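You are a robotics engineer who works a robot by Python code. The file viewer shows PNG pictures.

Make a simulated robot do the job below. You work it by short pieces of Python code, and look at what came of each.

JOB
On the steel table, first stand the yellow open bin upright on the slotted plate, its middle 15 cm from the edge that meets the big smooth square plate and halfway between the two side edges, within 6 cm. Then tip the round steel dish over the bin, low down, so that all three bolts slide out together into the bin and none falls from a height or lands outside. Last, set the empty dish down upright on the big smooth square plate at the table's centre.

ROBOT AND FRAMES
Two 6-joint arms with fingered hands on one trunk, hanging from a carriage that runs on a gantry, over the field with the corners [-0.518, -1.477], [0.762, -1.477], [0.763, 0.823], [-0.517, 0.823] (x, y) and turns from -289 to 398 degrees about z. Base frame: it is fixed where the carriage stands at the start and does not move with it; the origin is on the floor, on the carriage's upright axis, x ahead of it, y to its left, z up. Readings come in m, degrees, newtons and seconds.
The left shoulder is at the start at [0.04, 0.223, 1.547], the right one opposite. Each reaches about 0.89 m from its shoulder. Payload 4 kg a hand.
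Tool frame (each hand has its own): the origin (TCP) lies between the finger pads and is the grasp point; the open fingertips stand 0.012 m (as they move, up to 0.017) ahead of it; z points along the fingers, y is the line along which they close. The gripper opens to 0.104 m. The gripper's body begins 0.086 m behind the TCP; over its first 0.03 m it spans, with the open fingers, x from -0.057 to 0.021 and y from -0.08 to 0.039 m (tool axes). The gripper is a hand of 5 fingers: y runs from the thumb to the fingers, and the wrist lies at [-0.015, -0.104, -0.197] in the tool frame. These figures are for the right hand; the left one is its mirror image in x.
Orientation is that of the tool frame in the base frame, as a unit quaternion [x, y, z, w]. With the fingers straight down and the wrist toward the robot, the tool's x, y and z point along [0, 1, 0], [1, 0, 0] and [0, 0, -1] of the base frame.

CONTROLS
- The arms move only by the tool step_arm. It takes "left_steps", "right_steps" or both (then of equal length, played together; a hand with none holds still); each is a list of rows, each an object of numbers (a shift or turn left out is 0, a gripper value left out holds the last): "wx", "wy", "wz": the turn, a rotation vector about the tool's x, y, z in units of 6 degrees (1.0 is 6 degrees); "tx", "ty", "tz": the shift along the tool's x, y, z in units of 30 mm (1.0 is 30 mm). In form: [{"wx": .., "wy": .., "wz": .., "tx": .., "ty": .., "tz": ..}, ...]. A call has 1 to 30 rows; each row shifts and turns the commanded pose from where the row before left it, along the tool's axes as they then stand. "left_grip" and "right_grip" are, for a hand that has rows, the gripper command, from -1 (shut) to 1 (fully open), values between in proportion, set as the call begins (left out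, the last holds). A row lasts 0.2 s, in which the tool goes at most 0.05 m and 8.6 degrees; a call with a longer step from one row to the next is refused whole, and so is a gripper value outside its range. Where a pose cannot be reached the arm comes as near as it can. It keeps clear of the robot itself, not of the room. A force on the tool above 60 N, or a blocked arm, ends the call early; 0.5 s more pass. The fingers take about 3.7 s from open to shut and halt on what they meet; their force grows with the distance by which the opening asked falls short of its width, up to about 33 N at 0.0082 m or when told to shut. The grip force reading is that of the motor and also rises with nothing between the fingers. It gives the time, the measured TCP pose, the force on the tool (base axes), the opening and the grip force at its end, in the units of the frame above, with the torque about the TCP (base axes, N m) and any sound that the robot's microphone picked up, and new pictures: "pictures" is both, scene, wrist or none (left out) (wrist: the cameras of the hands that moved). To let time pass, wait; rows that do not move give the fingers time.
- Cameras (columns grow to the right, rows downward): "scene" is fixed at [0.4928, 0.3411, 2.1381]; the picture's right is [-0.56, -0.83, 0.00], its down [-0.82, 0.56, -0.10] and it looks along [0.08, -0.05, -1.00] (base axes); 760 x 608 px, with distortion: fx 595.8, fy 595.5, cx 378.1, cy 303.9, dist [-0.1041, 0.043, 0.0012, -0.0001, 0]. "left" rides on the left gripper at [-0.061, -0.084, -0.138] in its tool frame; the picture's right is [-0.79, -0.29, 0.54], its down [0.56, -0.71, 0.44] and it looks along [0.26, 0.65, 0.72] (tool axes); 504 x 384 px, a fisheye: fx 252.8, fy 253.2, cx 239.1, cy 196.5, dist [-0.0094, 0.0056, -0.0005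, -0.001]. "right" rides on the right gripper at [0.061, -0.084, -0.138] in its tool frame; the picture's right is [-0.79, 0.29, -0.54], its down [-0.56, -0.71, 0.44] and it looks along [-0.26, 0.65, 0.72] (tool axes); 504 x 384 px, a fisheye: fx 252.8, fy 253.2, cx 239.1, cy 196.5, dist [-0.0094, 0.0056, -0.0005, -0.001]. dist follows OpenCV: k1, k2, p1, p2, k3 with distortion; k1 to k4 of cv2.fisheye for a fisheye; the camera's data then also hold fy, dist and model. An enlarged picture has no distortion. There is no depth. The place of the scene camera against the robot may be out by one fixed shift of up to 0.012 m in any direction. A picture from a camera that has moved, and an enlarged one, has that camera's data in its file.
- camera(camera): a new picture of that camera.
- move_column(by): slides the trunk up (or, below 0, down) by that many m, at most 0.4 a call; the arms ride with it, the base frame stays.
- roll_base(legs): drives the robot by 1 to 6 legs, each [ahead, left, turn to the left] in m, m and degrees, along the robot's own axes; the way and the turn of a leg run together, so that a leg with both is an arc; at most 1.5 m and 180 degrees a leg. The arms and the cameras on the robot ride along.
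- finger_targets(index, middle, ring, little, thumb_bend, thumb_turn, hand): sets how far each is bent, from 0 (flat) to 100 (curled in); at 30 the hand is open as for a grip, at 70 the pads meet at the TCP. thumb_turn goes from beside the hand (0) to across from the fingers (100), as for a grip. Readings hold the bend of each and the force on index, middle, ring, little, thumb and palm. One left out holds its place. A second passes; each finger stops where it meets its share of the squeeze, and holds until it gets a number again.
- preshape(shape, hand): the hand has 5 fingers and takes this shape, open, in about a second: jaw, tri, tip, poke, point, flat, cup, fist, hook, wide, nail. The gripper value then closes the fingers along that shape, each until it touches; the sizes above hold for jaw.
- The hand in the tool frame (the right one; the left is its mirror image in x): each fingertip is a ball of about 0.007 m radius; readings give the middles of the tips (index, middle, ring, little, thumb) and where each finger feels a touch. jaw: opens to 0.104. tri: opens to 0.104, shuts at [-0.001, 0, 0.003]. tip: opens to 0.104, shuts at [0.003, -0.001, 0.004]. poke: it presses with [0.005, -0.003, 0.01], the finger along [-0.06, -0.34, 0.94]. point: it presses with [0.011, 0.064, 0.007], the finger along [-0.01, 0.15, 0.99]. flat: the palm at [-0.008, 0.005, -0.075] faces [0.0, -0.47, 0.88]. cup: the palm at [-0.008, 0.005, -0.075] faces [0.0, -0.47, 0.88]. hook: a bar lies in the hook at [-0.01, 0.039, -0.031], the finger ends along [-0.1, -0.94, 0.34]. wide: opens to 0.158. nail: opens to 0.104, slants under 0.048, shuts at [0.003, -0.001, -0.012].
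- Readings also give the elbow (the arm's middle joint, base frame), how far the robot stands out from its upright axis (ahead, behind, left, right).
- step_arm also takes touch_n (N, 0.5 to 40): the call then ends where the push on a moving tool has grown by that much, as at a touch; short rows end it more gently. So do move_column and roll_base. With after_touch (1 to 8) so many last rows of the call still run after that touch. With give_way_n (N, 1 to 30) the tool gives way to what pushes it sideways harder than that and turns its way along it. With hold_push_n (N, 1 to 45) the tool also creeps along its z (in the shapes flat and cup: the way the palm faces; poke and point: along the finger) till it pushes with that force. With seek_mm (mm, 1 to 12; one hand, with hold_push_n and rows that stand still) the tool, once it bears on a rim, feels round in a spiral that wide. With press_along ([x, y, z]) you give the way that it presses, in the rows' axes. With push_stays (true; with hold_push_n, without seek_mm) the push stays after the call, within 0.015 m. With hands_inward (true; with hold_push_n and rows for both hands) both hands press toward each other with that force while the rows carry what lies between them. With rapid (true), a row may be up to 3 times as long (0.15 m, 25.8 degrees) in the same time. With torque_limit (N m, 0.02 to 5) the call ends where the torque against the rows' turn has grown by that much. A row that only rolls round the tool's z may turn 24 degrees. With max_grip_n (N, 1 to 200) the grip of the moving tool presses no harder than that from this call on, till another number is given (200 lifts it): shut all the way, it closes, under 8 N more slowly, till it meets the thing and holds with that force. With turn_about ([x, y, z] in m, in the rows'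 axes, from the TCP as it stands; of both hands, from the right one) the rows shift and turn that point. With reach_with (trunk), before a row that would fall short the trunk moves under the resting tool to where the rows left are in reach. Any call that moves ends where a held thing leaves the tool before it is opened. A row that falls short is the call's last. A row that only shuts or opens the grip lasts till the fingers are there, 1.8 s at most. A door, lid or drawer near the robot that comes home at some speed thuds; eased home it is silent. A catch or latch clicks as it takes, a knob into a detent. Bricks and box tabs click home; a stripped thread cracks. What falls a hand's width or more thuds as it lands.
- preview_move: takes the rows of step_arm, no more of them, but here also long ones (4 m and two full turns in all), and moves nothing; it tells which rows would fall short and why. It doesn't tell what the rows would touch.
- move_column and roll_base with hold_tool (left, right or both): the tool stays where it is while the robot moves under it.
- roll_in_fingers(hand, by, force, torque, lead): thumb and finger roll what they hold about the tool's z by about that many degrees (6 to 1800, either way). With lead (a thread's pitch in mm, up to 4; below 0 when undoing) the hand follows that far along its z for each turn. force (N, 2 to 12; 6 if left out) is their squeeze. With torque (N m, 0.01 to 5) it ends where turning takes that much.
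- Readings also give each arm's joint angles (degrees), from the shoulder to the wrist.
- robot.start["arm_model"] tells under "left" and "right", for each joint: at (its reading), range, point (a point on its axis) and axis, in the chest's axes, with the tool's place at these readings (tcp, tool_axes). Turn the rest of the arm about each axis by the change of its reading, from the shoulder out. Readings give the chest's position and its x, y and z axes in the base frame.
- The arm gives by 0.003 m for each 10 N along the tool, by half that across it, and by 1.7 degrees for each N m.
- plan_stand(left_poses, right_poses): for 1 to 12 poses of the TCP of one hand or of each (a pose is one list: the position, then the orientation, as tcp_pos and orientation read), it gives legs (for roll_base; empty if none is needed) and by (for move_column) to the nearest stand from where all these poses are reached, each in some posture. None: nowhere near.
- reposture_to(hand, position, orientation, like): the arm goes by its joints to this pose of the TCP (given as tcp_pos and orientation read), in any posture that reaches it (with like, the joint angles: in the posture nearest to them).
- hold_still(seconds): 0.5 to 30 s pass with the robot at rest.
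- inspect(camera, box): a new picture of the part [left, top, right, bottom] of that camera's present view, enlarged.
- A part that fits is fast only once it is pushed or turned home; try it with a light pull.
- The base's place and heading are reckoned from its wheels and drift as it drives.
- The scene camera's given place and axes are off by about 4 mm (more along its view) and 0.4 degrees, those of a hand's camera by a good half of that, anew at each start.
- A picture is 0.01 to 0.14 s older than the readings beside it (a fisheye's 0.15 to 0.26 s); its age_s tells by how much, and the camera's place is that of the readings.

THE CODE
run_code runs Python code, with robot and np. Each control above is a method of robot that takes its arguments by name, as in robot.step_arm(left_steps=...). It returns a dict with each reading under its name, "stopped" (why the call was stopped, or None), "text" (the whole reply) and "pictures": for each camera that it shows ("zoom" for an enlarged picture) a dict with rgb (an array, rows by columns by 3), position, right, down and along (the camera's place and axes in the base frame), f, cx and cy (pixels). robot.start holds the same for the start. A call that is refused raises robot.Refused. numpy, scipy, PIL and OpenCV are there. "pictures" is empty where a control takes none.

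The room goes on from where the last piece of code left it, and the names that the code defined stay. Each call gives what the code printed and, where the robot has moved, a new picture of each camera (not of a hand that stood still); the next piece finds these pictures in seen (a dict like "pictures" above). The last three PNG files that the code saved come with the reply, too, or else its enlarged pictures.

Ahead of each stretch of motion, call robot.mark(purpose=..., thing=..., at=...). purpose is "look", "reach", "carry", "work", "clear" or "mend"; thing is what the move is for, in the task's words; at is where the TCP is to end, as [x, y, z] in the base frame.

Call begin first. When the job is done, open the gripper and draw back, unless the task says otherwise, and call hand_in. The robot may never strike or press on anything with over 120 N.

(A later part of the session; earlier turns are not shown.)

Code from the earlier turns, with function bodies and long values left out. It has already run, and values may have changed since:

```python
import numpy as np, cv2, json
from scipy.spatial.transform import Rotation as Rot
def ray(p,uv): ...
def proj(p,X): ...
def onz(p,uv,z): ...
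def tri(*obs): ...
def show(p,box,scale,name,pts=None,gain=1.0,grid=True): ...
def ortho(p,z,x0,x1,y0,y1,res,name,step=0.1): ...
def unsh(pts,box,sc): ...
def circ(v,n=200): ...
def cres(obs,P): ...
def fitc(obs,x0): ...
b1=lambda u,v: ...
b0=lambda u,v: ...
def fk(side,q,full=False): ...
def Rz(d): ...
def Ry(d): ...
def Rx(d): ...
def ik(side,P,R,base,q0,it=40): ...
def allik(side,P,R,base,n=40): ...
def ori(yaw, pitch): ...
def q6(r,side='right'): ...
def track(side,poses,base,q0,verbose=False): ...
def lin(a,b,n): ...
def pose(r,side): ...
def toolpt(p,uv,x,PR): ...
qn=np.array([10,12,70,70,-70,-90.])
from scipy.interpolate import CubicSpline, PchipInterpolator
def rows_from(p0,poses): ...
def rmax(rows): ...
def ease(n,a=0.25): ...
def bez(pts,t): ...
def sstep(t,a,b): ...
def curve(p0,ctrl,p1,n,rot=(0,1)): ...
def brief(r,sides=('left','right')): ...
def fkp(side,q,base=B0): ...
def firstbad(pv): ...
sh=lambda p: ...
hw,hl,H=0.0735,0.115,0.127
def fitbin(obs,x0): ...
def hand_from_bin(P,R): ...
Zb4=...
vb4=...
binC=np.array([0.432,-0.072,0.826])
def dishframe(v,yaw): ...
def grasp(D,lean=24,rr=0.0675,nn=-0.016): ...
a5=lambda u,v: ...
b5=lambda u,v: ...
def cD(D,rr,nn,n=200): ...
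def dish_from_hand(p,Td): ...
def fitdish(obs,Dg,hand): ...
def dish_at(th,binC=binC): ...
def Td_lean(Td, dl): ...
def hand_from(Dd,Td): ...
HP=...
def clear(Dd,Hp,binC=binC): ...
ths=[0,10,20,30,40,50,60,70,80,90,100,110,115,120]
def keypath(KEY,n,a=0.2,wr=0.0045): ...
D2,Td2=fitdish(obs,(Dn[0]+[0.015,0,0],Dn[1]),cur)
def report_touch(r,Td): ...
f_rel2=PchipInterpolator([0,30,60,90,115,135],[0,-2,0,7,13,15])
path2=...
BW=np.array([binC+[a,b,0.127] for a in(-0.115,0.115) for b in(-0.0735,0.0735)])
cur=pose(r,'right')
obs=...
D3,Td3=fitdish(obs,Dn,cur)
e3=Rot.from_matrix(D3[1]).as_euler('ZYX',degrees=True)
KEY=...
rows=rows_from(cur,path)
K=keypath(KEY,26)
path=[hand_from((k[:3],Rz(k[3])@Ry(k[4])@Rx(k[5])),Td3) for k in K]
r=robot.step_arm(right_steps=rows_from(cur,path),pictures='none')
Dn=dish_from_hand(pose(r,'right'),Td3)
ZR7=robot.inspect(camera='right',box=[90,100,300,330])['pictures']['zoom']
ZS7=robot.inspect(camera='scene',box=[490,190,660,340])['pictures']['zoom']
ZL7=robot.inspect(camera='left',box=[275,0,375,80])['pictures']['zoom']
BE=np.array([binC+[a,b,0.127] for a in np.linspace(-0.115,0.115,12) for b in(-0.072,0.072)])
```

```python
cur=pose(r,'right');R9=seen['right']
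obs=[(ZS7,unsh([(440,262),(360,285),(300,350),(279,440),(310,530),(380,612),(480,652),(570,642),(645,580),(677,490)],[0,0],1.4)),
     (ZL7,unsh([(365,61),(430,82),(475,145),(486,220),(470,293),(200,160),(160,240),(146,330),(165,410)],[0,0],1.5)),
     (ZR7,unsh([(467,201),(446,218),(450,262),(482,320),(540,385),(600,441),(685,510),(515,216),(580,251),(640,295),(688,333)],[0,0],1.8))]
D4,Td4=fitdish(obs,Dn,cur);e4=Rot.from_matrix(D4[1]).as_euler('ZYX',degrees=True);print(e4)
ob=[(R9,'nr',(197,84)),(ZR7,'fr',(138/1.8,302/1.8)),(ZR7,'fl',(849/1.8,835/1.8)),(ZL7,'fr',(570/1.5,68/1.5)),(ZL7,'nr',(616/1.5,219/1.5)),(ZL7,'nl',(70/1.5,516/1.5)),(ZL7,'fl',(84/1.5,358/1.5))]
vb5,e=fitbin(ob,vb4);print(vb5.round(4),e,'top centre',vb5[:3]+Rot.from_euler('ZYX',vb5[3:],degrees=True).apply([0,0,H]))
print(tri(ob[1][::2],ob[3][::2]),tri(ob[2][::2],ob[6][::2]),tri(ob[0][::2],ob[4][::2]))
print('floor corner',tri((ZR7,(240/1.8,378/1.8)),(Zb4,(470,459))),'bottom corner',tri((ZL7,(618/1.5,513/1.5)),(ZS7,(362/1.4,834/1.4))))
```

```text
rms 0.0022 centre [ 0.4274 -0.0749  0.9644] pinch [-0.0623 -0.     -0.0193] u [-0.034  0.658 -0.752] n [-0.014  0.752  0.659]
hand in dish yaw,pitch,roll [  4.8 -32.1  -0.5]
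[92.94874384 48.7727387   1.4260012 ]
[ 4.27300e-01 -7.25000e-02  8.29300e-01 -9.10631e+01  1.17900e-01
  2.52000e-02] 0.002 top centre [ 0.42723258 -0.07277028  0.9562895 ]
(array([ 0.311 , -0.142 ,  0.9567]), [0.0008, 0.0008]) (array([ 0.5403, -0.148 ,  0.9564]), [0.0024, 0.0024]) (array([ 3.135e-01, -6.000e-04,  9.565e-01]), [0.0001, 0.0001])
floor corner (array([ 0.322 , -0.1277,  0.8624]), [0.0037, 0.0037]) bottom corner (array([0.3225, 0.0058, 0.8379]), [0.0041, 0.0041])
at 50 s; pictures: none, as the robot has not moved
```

```python
binD=np.array([0.429,-0.0728,0.829])
lip=D4[0]+0.0745*D4[1][:,0]-binD;print(lip)
TH=[e4[1],57,68,90,105,118,135]
f_l=PchipInterpolator(TH,[lip[1],0.043,0.032,0.0,-0.015,-0.021,-0.021])
f_h=PchipInterpolator(TH,[lip[2],0.05,0.034,0.031,0.038,0.057,0.095])
f_yaw=PchipInterpolator([e4[1],70,135],[e4[0],89.5,89.5])
f_rel=PchipInterpolator([e4[1],90,118,135],[0,4,7,8])
tl=e4[1]+(118-e4[1])*ease(21,0.22)
path=[hand_from(dish_at(t,binD),Td_lean(Td4,f_rel(t))) for t in tl]
cl=np.array([[clear(dish_from_hand(Hp,Td_lean(Td4,f_rel(t)+e*min(1,(t-40)/40))),Hp,binD) for e in(-5,0,8)] for t,Hp in zip(tl,path)])
for t,Hp,c in list(zip(tl,path,cl))[::2]: print(round(t),Hp[0].round(3),c.tolist())
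rows=rows_from(cur,path)+[{}]*2;print(rmax(rows));pv=robot.preview_move(right_steps=rows);print(pv['text'])
if 'every row is in reach' in pv and cl.min()>0.006:
    robot.mark(purpose='work',thing='round steel dish',at=path[-1][0].round(4).tolist())
    r=robot.step_arm(right_steps=rows,pictures='none');print(r['text'])
    Dn=dish_from_hand(pose(r,'right'),Td_lean(Td4,7))
    ZR7=robot.inspect(camera='right',box=[90,60,330,330])['pictures']['zoom']
    ZS7=robot.inspect(camera='scene',box=[490,190,660,340])['pictures']['zoom']
    ZL7=robot.inspect(camera='left',box=[275,0,375,80])['pictures']['zoom']
    show(ZL7,[0,0,504,504],1.5,'a.png',gain=1.3)
    show(ZR7,[0,0,504,504],1.8,'b.png',pts=proj(ZR7,cD(Dn,0.0745,0,40)),gain=1.3)
    show(ZS7,[0,0,760,607],1.4,'c.png',pts=proj(ZS7,np.vstack([cD(Dn,0.0745,0,40),BW])),gain=1.1)
```

```text
[-0.00413276  0.04693179  0.07937863]
49 [ 0.429 -0.128  0.999] [[0.014, 0.046, 0.063], [0.015, 0.046, 0.065], [0.016, 0.046, 0.067]]
54 [ 0.428 -0.122  0.989] [[0.013, 0.037, 0.046], [0.014, 0.037, 0.048], [0.016, 0.037, 0.052]]
62 [ 0.426 -0.113  0.983] [[0.017, 0.037, 0.033], [0.019, 0.037, 0.036], [0.021, 0.037, 0.04]]
70 [ 0.426 -0.106  0.986] [[0.02, 0.045, 0.029], [0.022, 0.045, 0.033], [0.025, 0.045, 0.037]]
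78 [ 0.426 -0.1    0.992] [[0.023, 0.038, 0.028], [0.026, 0.038, 0.032], [0.029, 0.038, 0.039]]
85 [ 0.426 -0.094  0.996] [[0.024, 0.032, 0.029], [0.028, 0.032, 0.031], [0.032, 0.032, 0.036]]
93 [ 0.426 -0.085  0.999] [[0.019, 0.022, 0.031], [0.028, 0.022, 0.031], [0.037, 0.022, 0.034]]
101 [ 0.426 -0.074  1.002] [[0.017, 0.013, 0.036], [0.025, 0.013, 0.035], [0.039, 0.013, 0.035]]
109 [ 0.426 -0.061  1.006] [[0.017, 0.007, 0.045], [0.025, 0.007, 0.042], [0.039, 0.007, 0.04]]
115 [ 0.426 -0.049  1.012] [[0.017, 0.004, 0.056], [0.027, 0.004, 0.052], [0.04, 0.004, 0.048]]
118 [ 0.426 -0.044  1.015] [[0.018, 0.002, 0.061], [0.027, 0.002, 0.057], [0.041, 0.002, 0.052]]
Traceback (most recent call last):
  File "code45", line 13, in <module>
    rows=rows_from(cur,path)+[{}]*2;print(rmax(rows));pv=robot.preview_move(right_steps=rows);print(pv['text'])
                                          ~~~~^^^^^^
  File "code12", line 9, in rmax
    def rmax(rows): return round(max(np.linalg.norm([r['tx'],r['ty'],r['tz']]) for r in rows)*.03,4),round(max(np.linalg.norm([r['wx'],r['wy'],r['wz']]) for r in rows)*6,2)
                                 ~~~^^^^^^^^^^^^^^^^^^^^^^^^^^^^^^^^^^^^^^^^^^^^^^^^^^^^^^^^^
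  File "code12", line 9, in <genexpr>
    def rmax(rows): return round(max(np.linalg.norm([r['tx'],r['ty'],r['tz']]) for r in rows)*.03,4),round(max(np.linalg.norm([r['wx'],r['wy'],r['wz']]) for r in rows)*6,2)
                                                     ~^^^^^^
KeyError: 'tx'
at 50 s; pictures: none, as the robot has not moved
```

```python
f_h=PchipInterpolator(TH,[lip[2],0.05,0.034,0.031,0.042,0.066,0.10])
path=[hand_from(dish_at(t,binD),Td_lean(Td4,f_rel(t))) for t in tl]
cl=np.array([[clear(dish_from_hand(Hp,Td_lean(Td4,f_rel(t)+e*min(1,(t-40)/40))),Hp,binD) for e in(-5,0,8)] for t,Hp in zip(tl,path)]);print(cl.min((0,1)))
rows=rows_from(cur,path+[path[-1]]*2);print(rmax(rows));pv=robot.preview_move(right_steps=rows);print(pv['text'])
if 'every row is in reach' in pv and cl.min()>0.006:
    robot.mark(purpose='work',thing='round steel dish',at=path[-1][0].round(4).tolist())
    r=robot.step_arm(right_steps=rows,pictures='none');print(r['text'])
    Dn=dish_from_hand(pose(r,'right'),Td_lean(Td4,7))
    ZR7=robot.inspect(camera='right',box=[90,60,330,330])['pictures']['zoom']
    ZS7=robot.inspect(camera='scene',box=[490,190,660,340])['pictures']['zoom']
    ZL7=robot.inspect(camera='left',box=[275,0,375,80])['pictures']['zoom']
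    show(ZL7,[0,0,504,504],1.5,'a.png',gain=1.3)
    show(ZR7,[0,0,504,504],1.8,'b.png',pts=proj(ZR7,cD(Dn,0.0745,0,40)),gain=1.3)
    show(ZS7,[0,0,760,607],1.4,'c.png',pts=proj(ZS7,np.vstack([cD(Dn,0.0745,0,40),BW])),gain=1.1)
```

```text
[0.013 0.01  0.028]
(np.float64(0.0081), np.float64(4.39))
every row is in reach
right fingertips at the last pose, as now bent (base frame): [[0.419, -0.047, 1.021], [0.435, -0.048, 1.019], [0.456, 0.021, 1.023], [0.473, 0.026, 1.025], [0.426, -0.045, 1.031]]
clock: 54.8
left_tcp_pos: [0.482, 0.6046, 1.1317]
left_orientation: [0.967, 0.253, -0.002, -0.004]
left_force: [0.8, 0.7, -0.1]
left_mean force: [0.18, 0.01, -0.41]
left_ft_torque: [0.0, -0.01, 0.0]
left_opening: 0.0443
left_gripper_force: 0.1
left_shape: jaw
left_bend: [53.0, 53.0, 53.0, 53.0, 54.0, 100.0]
left_finger forces: [0.0, 0.1, 0.0, 0.1, 0.0, 0.0]
left_fingertips: [[-0.0083, 0.0293, 0.004], [0.0102, 0.0294, 0.0036], [0.0279, 0.0295, -0.0007], [0.049, 0.0286, -0.0117], [0.0, -0.0316, 0.003]]
left_joint angles: [-6.0, 23.0, 0.0, 127.8, 51.0, -90.6, -37.7]
left_elbow: [0.1414, 0.7185, 1.2275]
right_tcp_pos: [0.4259, -0.043, 1.0246]
right_orientation: [0.008, -0.689, 0.723, 0.043]
right_force: [0.2, 0.3, -3.5]
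right_mean force: [-0.09, -0.19, -2.93]
right_ft_torque: [0.11, 0.01, 0.0]
right_opening: 0.0
right_gripper_force: 33.1
right_shape: tri
right_bend: [69.0, 71.0, 100.0, 100.0, 70.0, 100.0]
right_finger forces: [20.6, 13.7, 0.1, 0.0, 30.7, 0.0]
right_fingertips: [[0.0059, 0.0043, 0.0045], [-0.0107, 0.0043, 0.0026], [-0.0271, -0.0035, -0.0653], [-0.0426, -0.0066, -0.0715], [0.0009, -0.007, 0.0018]]
right_touch: [[0.0077, -0.0001, 0.0051], [-0.0094, 0.0003, 0.0029], -, -, [0.0008, -0.0029, 0.0022]]
right_joint angles: [-1.4, -7.1, 0.0, 70.8, -63.1, -84.6, -73.9]
right_elbow: [0.1585, 0.1786, 1.205]
right joints allow a turn about the tool's z of: [150.0, -60.0]
trunk travel left (down, up): [-0.72, 0.08]
robot x, y, heading: [0.0975, 0.3614, -0.5]
stands out: [0.453, 0.094, 0.426, 0.414]
chest position: [0.0988, 0.3603, 1.5474]
chest axes: [[0.9999, -0.0103, -0.0002], [0.0103, 0.9999, 0.0002], [0.0002, -0.0002, 1.0]]
at 55 s; pictures: scene, right, a.png, b.png, c.png
```

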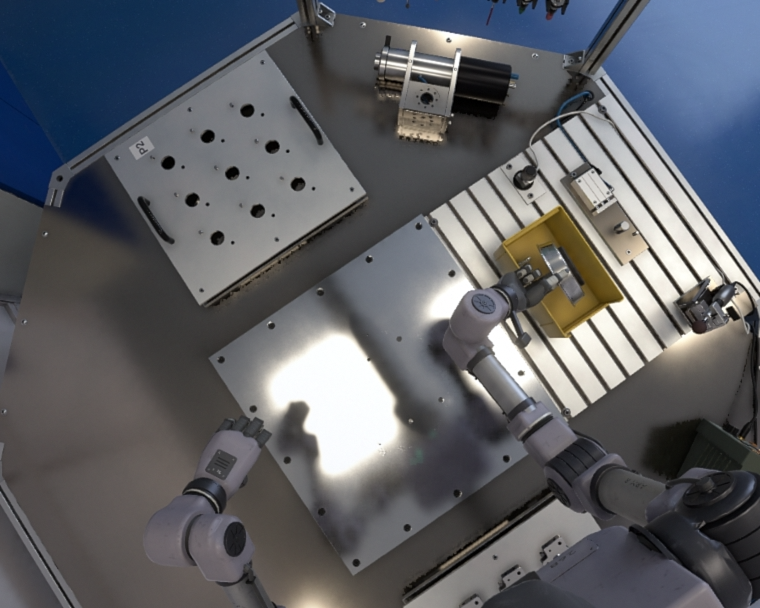

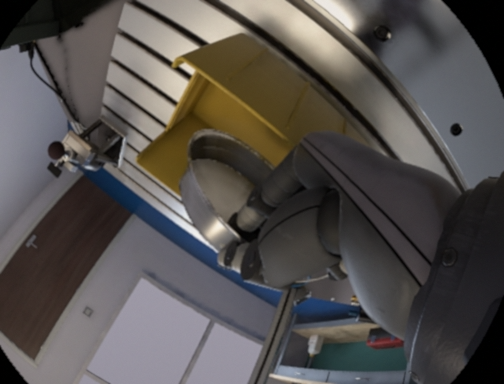

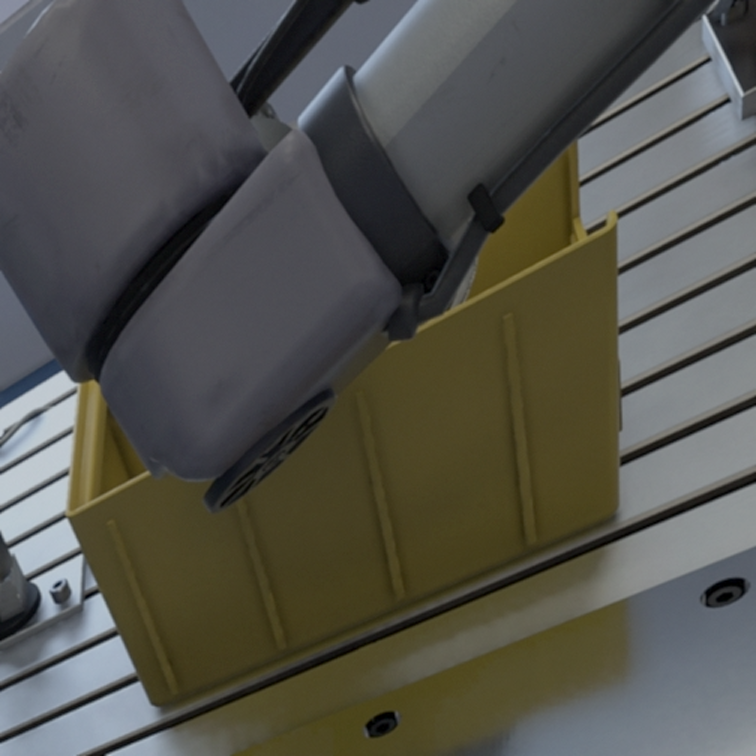

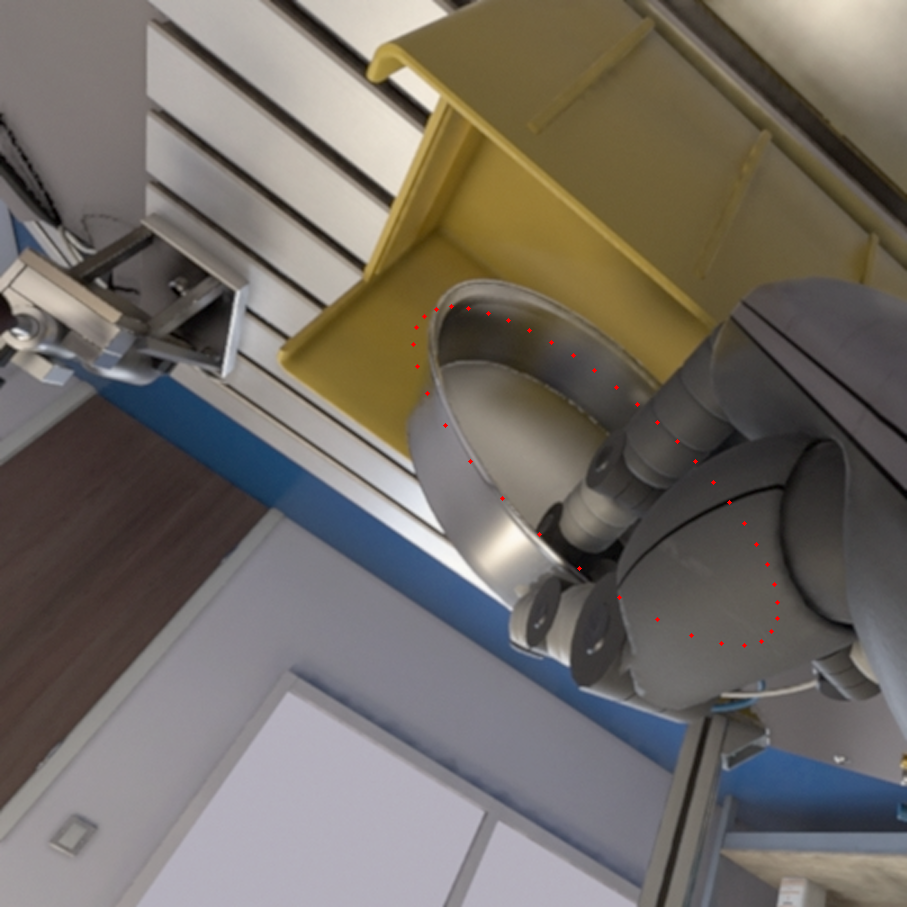

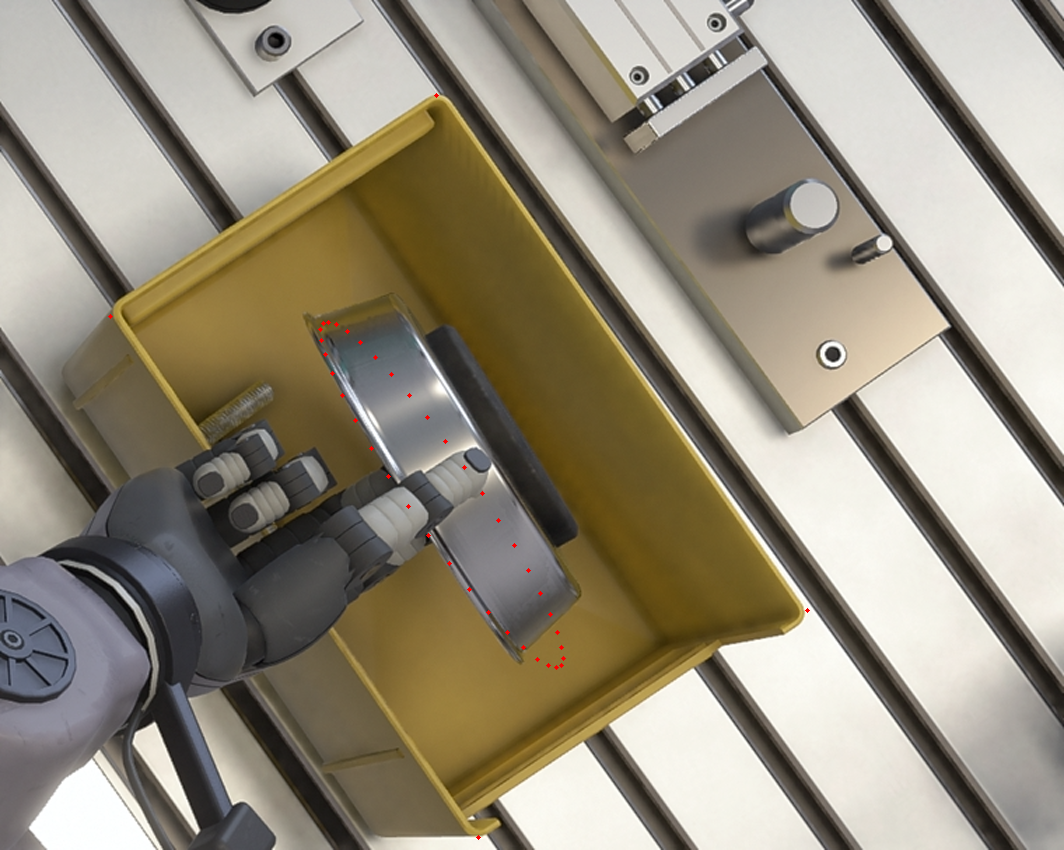

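```python
cur=pose(r,'right')
obs=[(ZS7,unsh([(308,318),(355,410),(395,478),(460,580),(520,661)],[0,0],1.4)),
     (ZR7,unsh([(478,280),(440,300),(428,345),(442,410),(480,475),(530,535),(580,580),(530,292),(590,326),(655,380)],[0,0],1.8))]
D5,Td5=fitdish(obs,dish_from_hand(cur,Td_lean(Td4,15)),cur)
print('tilt',np.degrees(np.arccos(D5[1][2,2])))
C=cD(D5,0.0745,0);low=C[C[:,2].argmin()];C2=cD(D5,0.0623,-0.028);low2=C2[C2[:,2].argmin()];print(low,low2)
Z=robot.inspect(camera='right',box=[180,115,310,235])['pictures']['zoom'];show(Z,[0,0,504,504],1.8,'a.png',pts=proj(Z,[low,low2]),gain=1.6)
Z=robot.inspect(camera='scene',box=[505,240,590,315])['pictures']['zoom'];show(Z,[0,0,760,607],1.4,'b.png',pts=proj(Z,[low]),gain=1.3)
```

```text
rms 0.001 centre [ 0.4286 -0.0513  0.9599] pinch [-0.0633 -0.     -0.0189] u [ 0.016 -0.362 -0.932] n [ 0.041  0.932 -0.361]
hand in dish yaw,pitch,roll [  6.2 -18.3  -1.1]
tilt 111.16136005708151
[ 0.42752619 -0.07816267  0.89041755] [ 0.42655516 -0.09984869  0.91190275]
at 55 s; pictures: a.png, b.png
```

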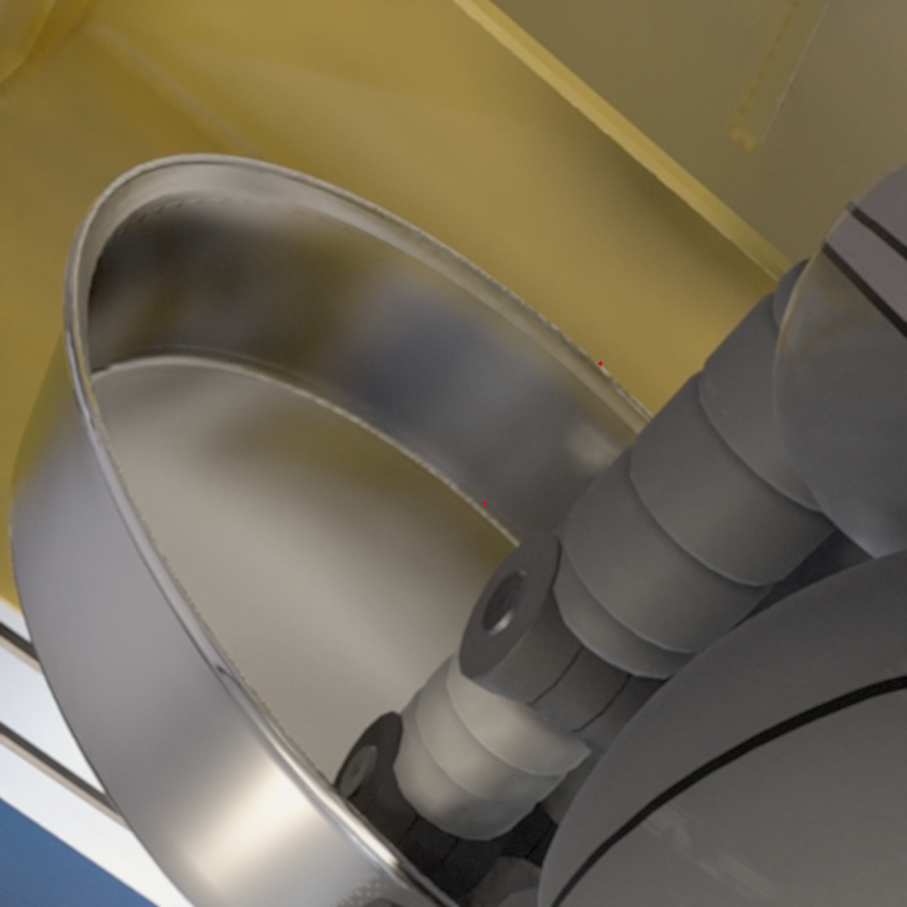

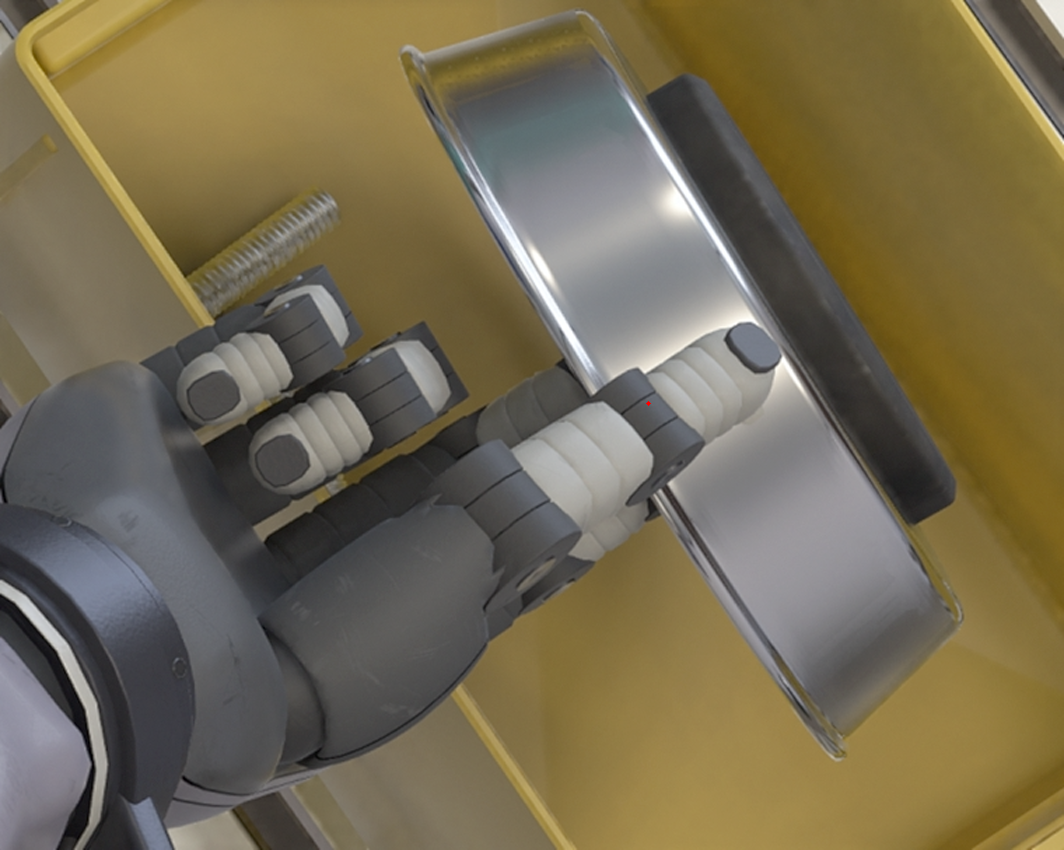

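```python
yaw5=np.degrees(np.arctan2(D5[1][1,2],D5[1][0,2]));t5=np.degrees(np.arccos(D5[1][2,2]))
R5n=Rz(yaw5)@Ry(t5);Td5n=(R5n.T@(cur[0]-D5[0]),R5n.T@cur[1])
KEY=np.array([np.r_[D5[0],yaw5,t5],[0.428,-0.052,1.02,86,92],[0.428,-0.02,1.053,84,68],[0.427,0.10,1.028,78,30],[0.426,0.27,0.965,70,4],[0.426,0.358,0.903,66,0]])
K=keypath(KEY,28,0.2,0.004)
f_back=PchipInterpolator([0,40,70,90,112],[-13,-12,-7,-3,0])
path=[hand_from((k[:3],Rz(k[3])@Ry(k[4])),Td_lean(Td5n,f_back(k[4]))) for k in K]
cl=np.array([[clear(dish_from_hand(Hp,Td_lean(Td5n,f_back(k[4])+e)),Hp,binD) for e in(-6,0,6)] for k,Hp in zip(K,path)]);print(cl.min((0,1)))
rows=rows_from(cur,path);print(rmax(rows));pv=robot.preview_move(right_steps=rows);print(pv['text'])
if 'every row is in reach' in pv and cl.min()>0.008 and rmax(rows)[1]<8.5:
    robot.mark(purpose='carry',thing='empty dish',at=(path[-1][0]-[0,0,0.017]).round(4).tolist())
    r=robot.step_arm(right_steps=rows,pictures='none');brief(r,['right'])
    Dn=dish_from_hand(pose(r,'right'),Td_lean(Td5n,-13))
    ZR7=robot.inspect(camera='right',box=[90,100,300,330])['pictures']['zoom']
    ZS7=robot.inspect(camera='scene',box=[490,190,660,340])['pictures']['zoom']
    c=proj(robot.camera(camera='left')['pictures']['left'],Dn[0])[0].astype(int).tolist()
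    ZL7=robot.inspect(camera='left',box=[c[0]-60,c[1]-70,c[0]+60,c[1]+50])['pictures']['zoom']
    show(ZL7,[0,0,504,504],1.5,'a.png',pts=proj(ZL7,cD(Dn,0.0745,0,40)),gain=1.3)
    show(ZR7,[0,0,504,504],1.8,'b.png',pts=proj(ZR7,cD(Dn,0.0745,0,40)),gain=1.3)
    show(ZS7,[0,0,760,607],1.4,'c.png',gain=1.1)
```

```text
[-0.433 -0.333  0.023]
(np.float64(0.0298), np.float64(8.44))
right hand would fall short: row 8, 9 (row 8: joint 5 at its end (1 is at the shoulder); short by 0.003 m and 3.0 degrees; another posture of the arm reaches the last pose; with reach_with the robot looks for a place from which the rows are in reach)
right fingertips at the last pose, as now bent (base frame): [[0.393, 0.308, 0.885], [0.407, 0.302, 0.886], [0.407, 0.257, 0.941], [0.42, 0.246, 0.945], [0.394, 0.296, 0.881]]
at 55 s; pictures: scene
```

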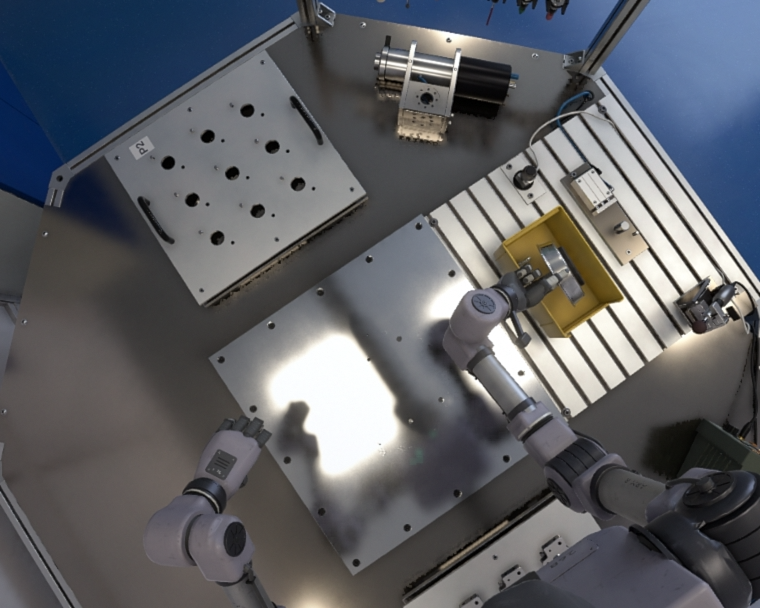

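```python
KEY=np.array([np.r_[D5[0],yaw5,t5],[0.428,-0.058,0.988,86,86],[0.428,-0.054,1.025,80,58],[0.427,0.02,1.038,74,33],[0.426,0.2,0.995,69,7],[0.426,0.32,0.94,66.5,0.5],[0.426,0.358,0.903,66,0]])
K=keypath(KEY,30,0.18,0.0045)
path=[hand_from((k[:3],Rz(k[3])@Ry(k[4])),Td_lean(Td5n,f_back(k[4]))) for k in K]
def clear2(Dd,Hp,binC):
    Pd=np.vstack([cD(Dd,a,b,72) for a,b in[(0.0747,0),(0.069,-0.015),(0.064,-0.031),(0.055,-0.031),(0.047,-0.043),(0.03,-0.043),(0.015,-0.043)]+[]]+[Hp[0]+HP@Hp[1].T])-binC
    return (np.hypot(np.abs(Pd[:,1])-0.072,np.maximum(Pd[:,2]-0.127,0))-0.002).min()
cl=np.array([[clear2(dish_from_hand(Hp,Td_lean(Td5n,f_back(k[4])+e)),Hp,binD) for e in(-6,0,6)] for k,Hp in zip(K,path)]);print(cl.min(1).round(3))
B3=(0.0988,0.3603,-0.59,1.5474);Q=track('right',path,B3,q6(r))[3];print(Q.min(0).round(),Q.max(0).round())
rows=rows_from(cur,path);print(rmax(rows));pv=robot.preview_move(right_steps=rows);print(pv['text'])
if 'every row is in reach' in pv and cl.min()>0.008 and rmax(rows)[1]<8.5:
    robot.mark(purpose='carry',thing='empty dish',at=(path[-1][0]-[0,0,0.017]).round(4).tolist())
    r=robot.step_arm(right_steps=rows,pictures='none');brief(r,['right'])
    Dn=dish_from_hand(pose(r,'right'),Td_lean(Td5n,-13))
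    ZR7=robot.inspect(camera='right',box=[90,100,300,330])['pictures']['zoom']
    ZS7=robot.inspect(camera='scene',box=[490,190,660,340])['pictures']['zoom']
    c=proj(robot.camera(camera='left')['pictures']['left'],Dn[0])[0].astype(int).tolist()
    ZL7=robot.inspect(camera='left',box=[c[0]-60,c[1]-70,c[0]+60,c[1]+50])['pictures']['zoom']
    show(ZL7,[0,0,504,504],1.5,'a.png',pts=proj(ZL7,cD(Dn,0.0745,0,40)),gain=1.3)
    show(ZR7,[0,0,504,504],1.8,'b.png',pts=proj(ZR7,cD(Dn,0.0745,0,40)),gain=1.3)
    show(ZS7,[0,0,760,607],1.4,'c.png',gain=1.1)
```

```text
[0.013 0.019 0.025 0.027 0.029 0.033 0.025 0.017 0.009 0.013 0.011 0.008
 0.004 0.012 0.024 0.035 0.044 0.054 0.062 0.068 0.077 0.087 0.106 0.129
 0.156 0.177 0.186 0.194 0.199 0.201]
[ -21.   -7.   72.  -62. -107. -107.] [ -1.  56. 112.  91. -64. -67.]
(np.float64(0.0319), np.float64(8.0))
every row is in reach
right fingertips at the last pose, as now bent (base frame): [[0.392, 0.308, 0.885], [0.407, 0.302, 0.886], [0.407, 0.257, 0.941], [0.42, 0.246, 0.945], [0.394, 0.296, 0.881]]
at 55 s; pictures: scene
```

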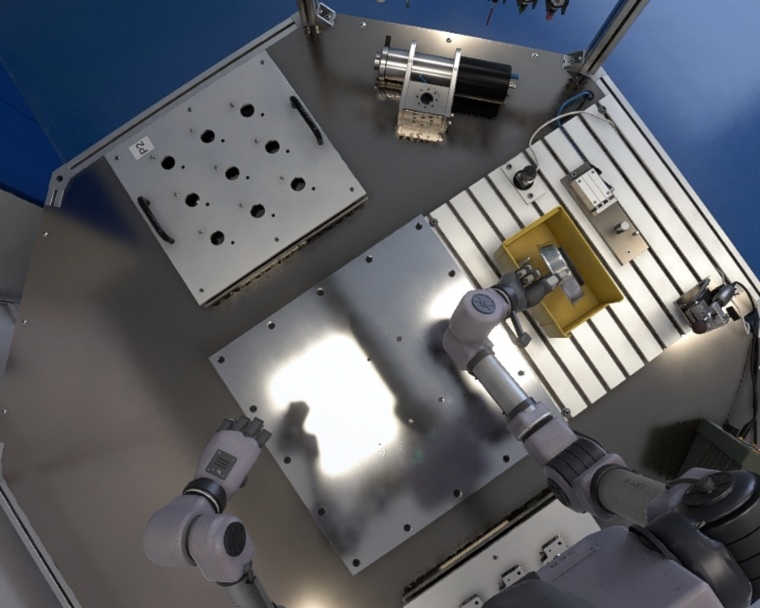

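```python
KEY=np.array([np.r_[D5[0],yaw5,t5],[0.428,-0.059,0.994,86,86],[0.428,-0.058,1.041,79,57],[0.427,0.02,1.054,73,31],[0.426,0.2,1.003,69,7],[0.426,0.32,0.942,66.5,0.5],[0.426,0.358,0.904,66,0]])
K=keypath(KEY,30,0.18,0.0048)
path=[hand_from((k[:3],Rz(k[3])@Ry(k[4])),Td_lean(Td5n,f_back(k[4]))) for k in K]
cl=np.array([[clear2(dish_from_hand(Hp,Td_lean(Td5n,f_back(k[4])+e)),Hp,binD) for e in(-6,0,6)] for k,Hp in zip(K,path)]);print(cl.min(1).round(3))
Q=track('right',path,B3,q6(r))[3];print(Q.min(0).round(),Q.max(0).round())
rows=rows_from(cur,path);print(rmax(rows));pv=robot.preview_move(right_steps=rows);print(pv['text'])
if 'every row is in reach' in pv and cl.min()>0.008 and rmax(rows)[1]<8.55:
    robot.mark(purpose='carry',thing='empty dish',at=(path[-1][0]-[0,0,0.017]).round(4).tolist())
    r=robot.step_arm(right_steps=rows,pictures='none');brief(r,['right'])
    Dn=dish_from_hand(pose(r,'right'),Td_lean(Td5n,-13))
    ZR7=robot.inspect(camera='right',box=[90,100,300,330])['pictures']['zoom']
    ZS7=robot.inspect(camera='scene',box=[490,190,660,340])['pictures']['zoom']
    c=proj(robot.camera(camera='left')['pictures']['left'],Dn[0])[0].astype(int).tolist()
    ZL7=robot.inspect(camera='left',box=[c[0]-60,c[1]-70,c[0]+60,c[1]+50])['pictures']['zoom']
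    show(ZL7,[0,0,504,504],1.5,'a.png',pts=proj(ZL7,cD(Dn,0.0745,0,40)),gain=1.3)
    show(ZR7,[0,0,504,504],1.8,'b.png',pts=proj(ZR7,cD(Dn,0.0745,0,40)),gain=1.3)
    show(ZS7,[0,0,760,607],1.4,'c.png',gain=1.1)
```

```text
[0.013 0.02  0.025 0.026 0.028 0.032 0.027 0.02  0.018 0.024 0.026 0.023
 0.021 0.025 0.033 0.044 0.053 0.06  0.071 0.073 0.084 0.09  0.105 0.127
 0.153 0.177 0.186 0.194 0.199 0.201]
[ -23.   -7.   72.  -62. -109. -107.] [ -1.  62. 114.  94. -60. -64.]
(np.float64(0.0335), np.float64(7.78))
every row is in reach
right fingertips at the last pose, as now bent (base frame): [[0.393, 0.308, 0.886], [0.407, 0.302, 0.887], [0.407, 0.257, 0.942], [0.42, 0.246, 0.946], [0.394, 0.296, 0.882]]
stopped None clock 61.3 base [0.0975, 0.3614, -0.5] chest [0.0989, 0.3602, 1.5474]
  right tcp_pos [0.3946, 0.3004, 0.8874]
  right orientation [0.166, 0.949, 0.26, 0.064]
  right force [0.7, -0.2, -3.3]
  right ft_torque [-0.19, 0.09, 0.03]
  right opening 0.0
  right gripper_force 32.5
  right bend [70.0, 71.0, 100.0, 100.0, 70.0, 100.0]
  right finger forces [20.6, 14.0, 0.0, 0.1, 34.0, 0.0]
  right joint angles [-13.1, 0.2, 0.0, 80.7, 75.9, -63.6, -107.2]
right_touch [[0.0074, 0.0001, 0.0042], [-0.0094, 0.0008, 0.0029], None, None, [0.0003, -0.0029, 0.0029]]
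at 61 s; pictures: scene, right, a.png, b.png, c.png
```

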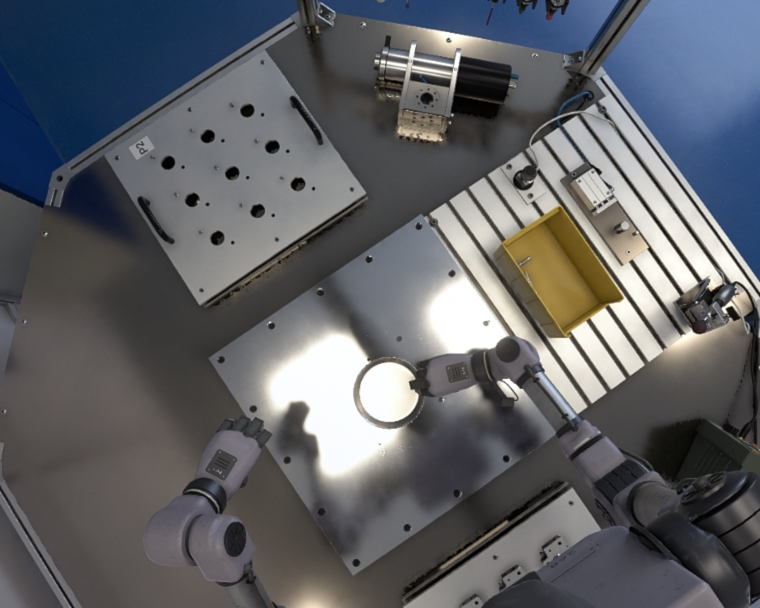

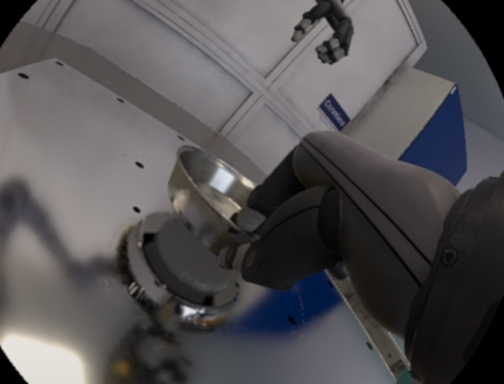

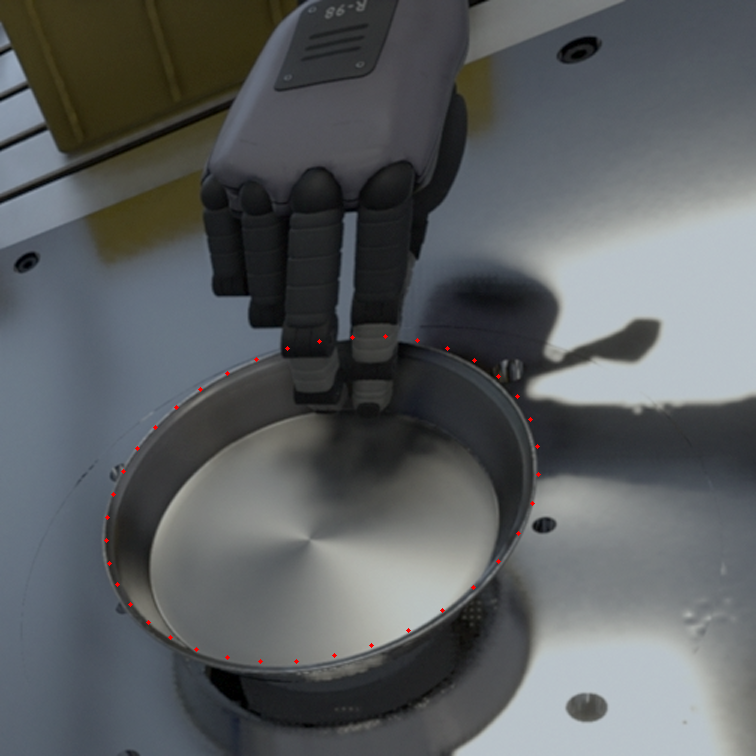

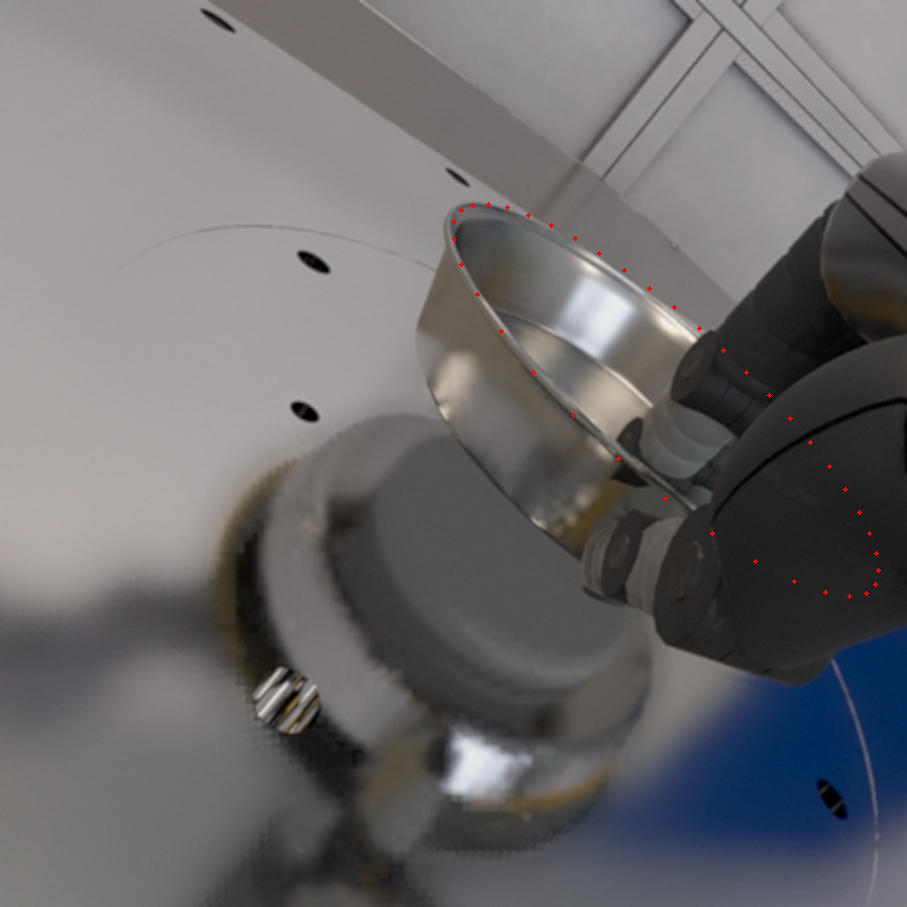

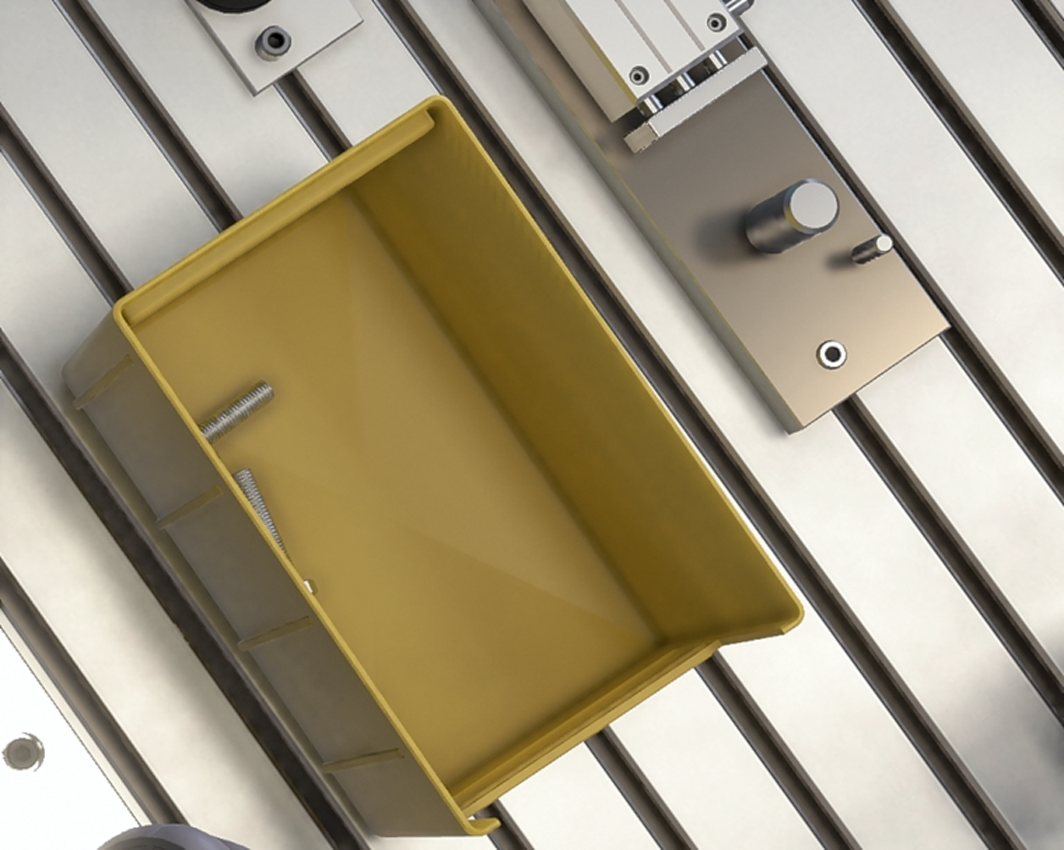

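```python
cur=pose(r,'right')
obs=[(ZL7,unsh([(420,343),(480,367),(525,420),(536,490),(505,565),(440,620),(340,663),(250,672),(170,647),(115,590),(105,525),(130,460),(190,402),(260,360)],[0,0],1.5)),
     (ZR7,unsh([(469,202),(447,220),(452,262),(484,320),(542,385),(601,441),(685,508),(515,214),(580,248),(640,292),(688,330)],[0,0],1.8))]
D6,Td6=fitdish(obs,Dn,cur);e6=Rot.from_matrix(D6[1]).as_euler('ZYX',degrees=True);print(e6)
tgt=hand_from((np.array([D6[0][0],D6[0][1],0.880]),Rz(e6[0])),Td6)
r=robot.step_arm(right_steps=rows_from(cur,lin(cur,tgt,7)),touch_n=3,pictures='none');brief(r,['right'])
```

```text
rms 0.0008 centre [0.4238 0.3599 0.9014] pinch [-0.0651 -0.     -0.0185] u [ 0.43   0.903 -0.021] n [-0.003  0.025  1.   ]
hand in dish yaw,pitch,roll [  5.9 -32.3  -1.6]
[64.53043935  1.21196524 -0.75873577]
stopped stopped in row 7 (right hand): the force on the tool changed by as much as was asked; the commanded pose now lies on the row's line, as far along as the tool got clock 63.2 base [0.0975, 0.3614, -0.5] chest [0.0989, 0.3602, 1.5473]
  right tcp_pos [0.397, 0.3007, 0.871]
  right orientation [0.167, 0.946, 0.27, 0.06]
  right force [0.1, -1.1, -1.0]
  right ft_torque [-0.13, 0.03, 0.02]
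  right opening 0.0
  right gripper_force 33.2
  right bend [70.0, 71.0, 100.0, 100.0, 70.0, 100.0]
  right finger forces [20.6, 13.7, 0.0, 0.0, 33.5, 0.0]
  right joint angles [-10.3, 1.0, 0.0, 73.8, 79.8, -63.5, -111.6]
right_touch [[0.0067, -0.0001, 0.0033], [-0.0098, 0.0003, 0.0034], None, None, [-0.0007, -0.003, 0.0025]]
at 63 s; pictures: scene, right
```

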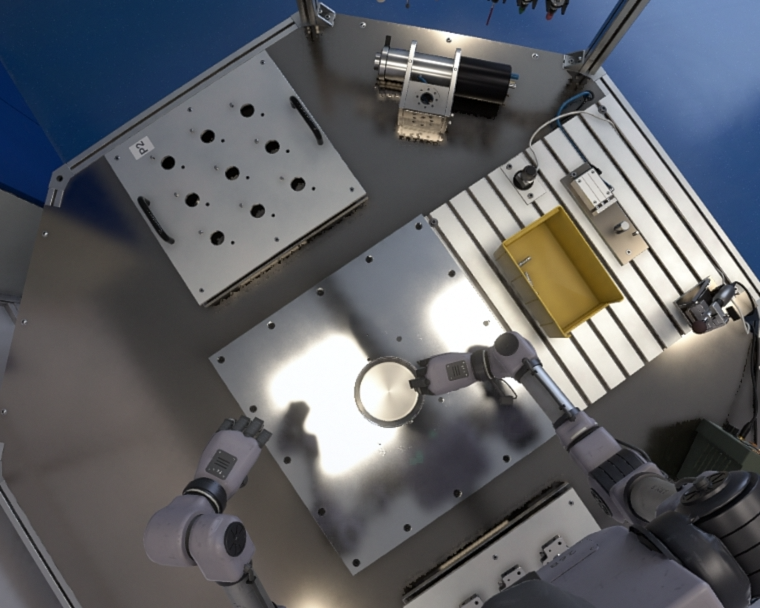

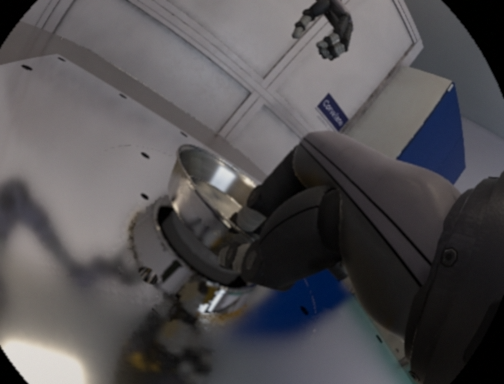

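```python
restR=([0.39,0.04,1.11],ori(60,-5))
robot.mark(purpose='clear',thing='empty dish',at=restR[0])
r=robot.step_arm(right_steps=[{}],right_grip=-0.6,pictures='none');brief(r,['right'])
cur=pose(r,'right');zt=cur[1][:,2]
path=curve(cur,[cur[0]-0.13*zt,[0.385,0.17,1.09]],restR,17,rot=(0.1,1))
rows=rows_from(cur,path);print(rmax(rows));pv=robot.preview_move(right_steps=rows);print(pv['text'].split('\n')[0])
if r['right_opening']>0.014 and max(r['right_finger forces'])<0.6 and 'every row is in reach' in pv:
    r=robot.step_arm(right_steps=rows,right_grip=1,pictures='none');brief(r,['right'])
    c=proj(robot.camera(camera='right')['pictures']['right'],[0.43,-0.04,0.84])[0].astype(int).tolist();print(c)
    Z=robot.inspect(camera='right',box=[c[0]-70,c[1]-70,c[0]+70,min(384,c[1]+70)])['pictures']['zoom'];show(Z,[0,0,504,504],1.8,'a.png',gain=1.3)
    ZF=robot.inspect(camera='scene',box=[330,190,650,450])['pictures']['zoom'];show(ZF,[0,0,760,607],1.4,'b.png')
    Z=robot.inspect(camera='left',box=[275,80,405,200])['pictures']['zoom'];show(Z,[0,0,504,504],1.4,'c.png',gain=1.3)
```

```text
stopped None clock 64.8 base [0.0975, 0.3614, -0.5] chest [0.0989, 0.3602, 1.5474]
  right tcp_pos [0.3963, 0.3005, 0.8708]
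  right orientation [0.167, 0.946, 0.272, 0.061]
  right force [0.1, 0.4, 0.7]
  right ft_torque [-0.01, -0.03, -0.01]
  right opening 0.0231
  right gripper_force 0.2
  right bend [62.0, 62.0, 95.0, 96.0, 60.0, 100.0]
  right finger forces [0.1, 0.0, 0.1, 0.0, 0.0, 0.0]
  right joint angles [-10.2, 1.0, 0.0, 73.5, 80.1, -63.5, -111.9]
(np.float64(0.0272), np.float64(3.47))
every row is in reach
stopped None clock 68.7 base [0.0975, 0.3614, -0.5] chest [0.0989, 0.3603, 1.5474]
  right tcp_pos [0.3898, 0.0412, 1.1112]
  right orientation [0.257, 0.965, 0.041, 0.009]
  right force [0.3, -0.6, 1.0]
  right ft_torque [0.02, -0.03, 0.0]
  right opening 0.1021
  right gripper_force 0.1
  right bend [31.0, 30.0, 95.0, 96.0, 30.0, 98.0]
  right finger forces [0.0, 0.1, 0.1, 0.0, 0.0, 0.0]
  right joint angles [-42.6, 74.3, 0.0, 131.0, 74.7, -29.5, -35.0]
[169, 353]
at 69 s; pictures: scene, right, a.png, b.png, c.png
```

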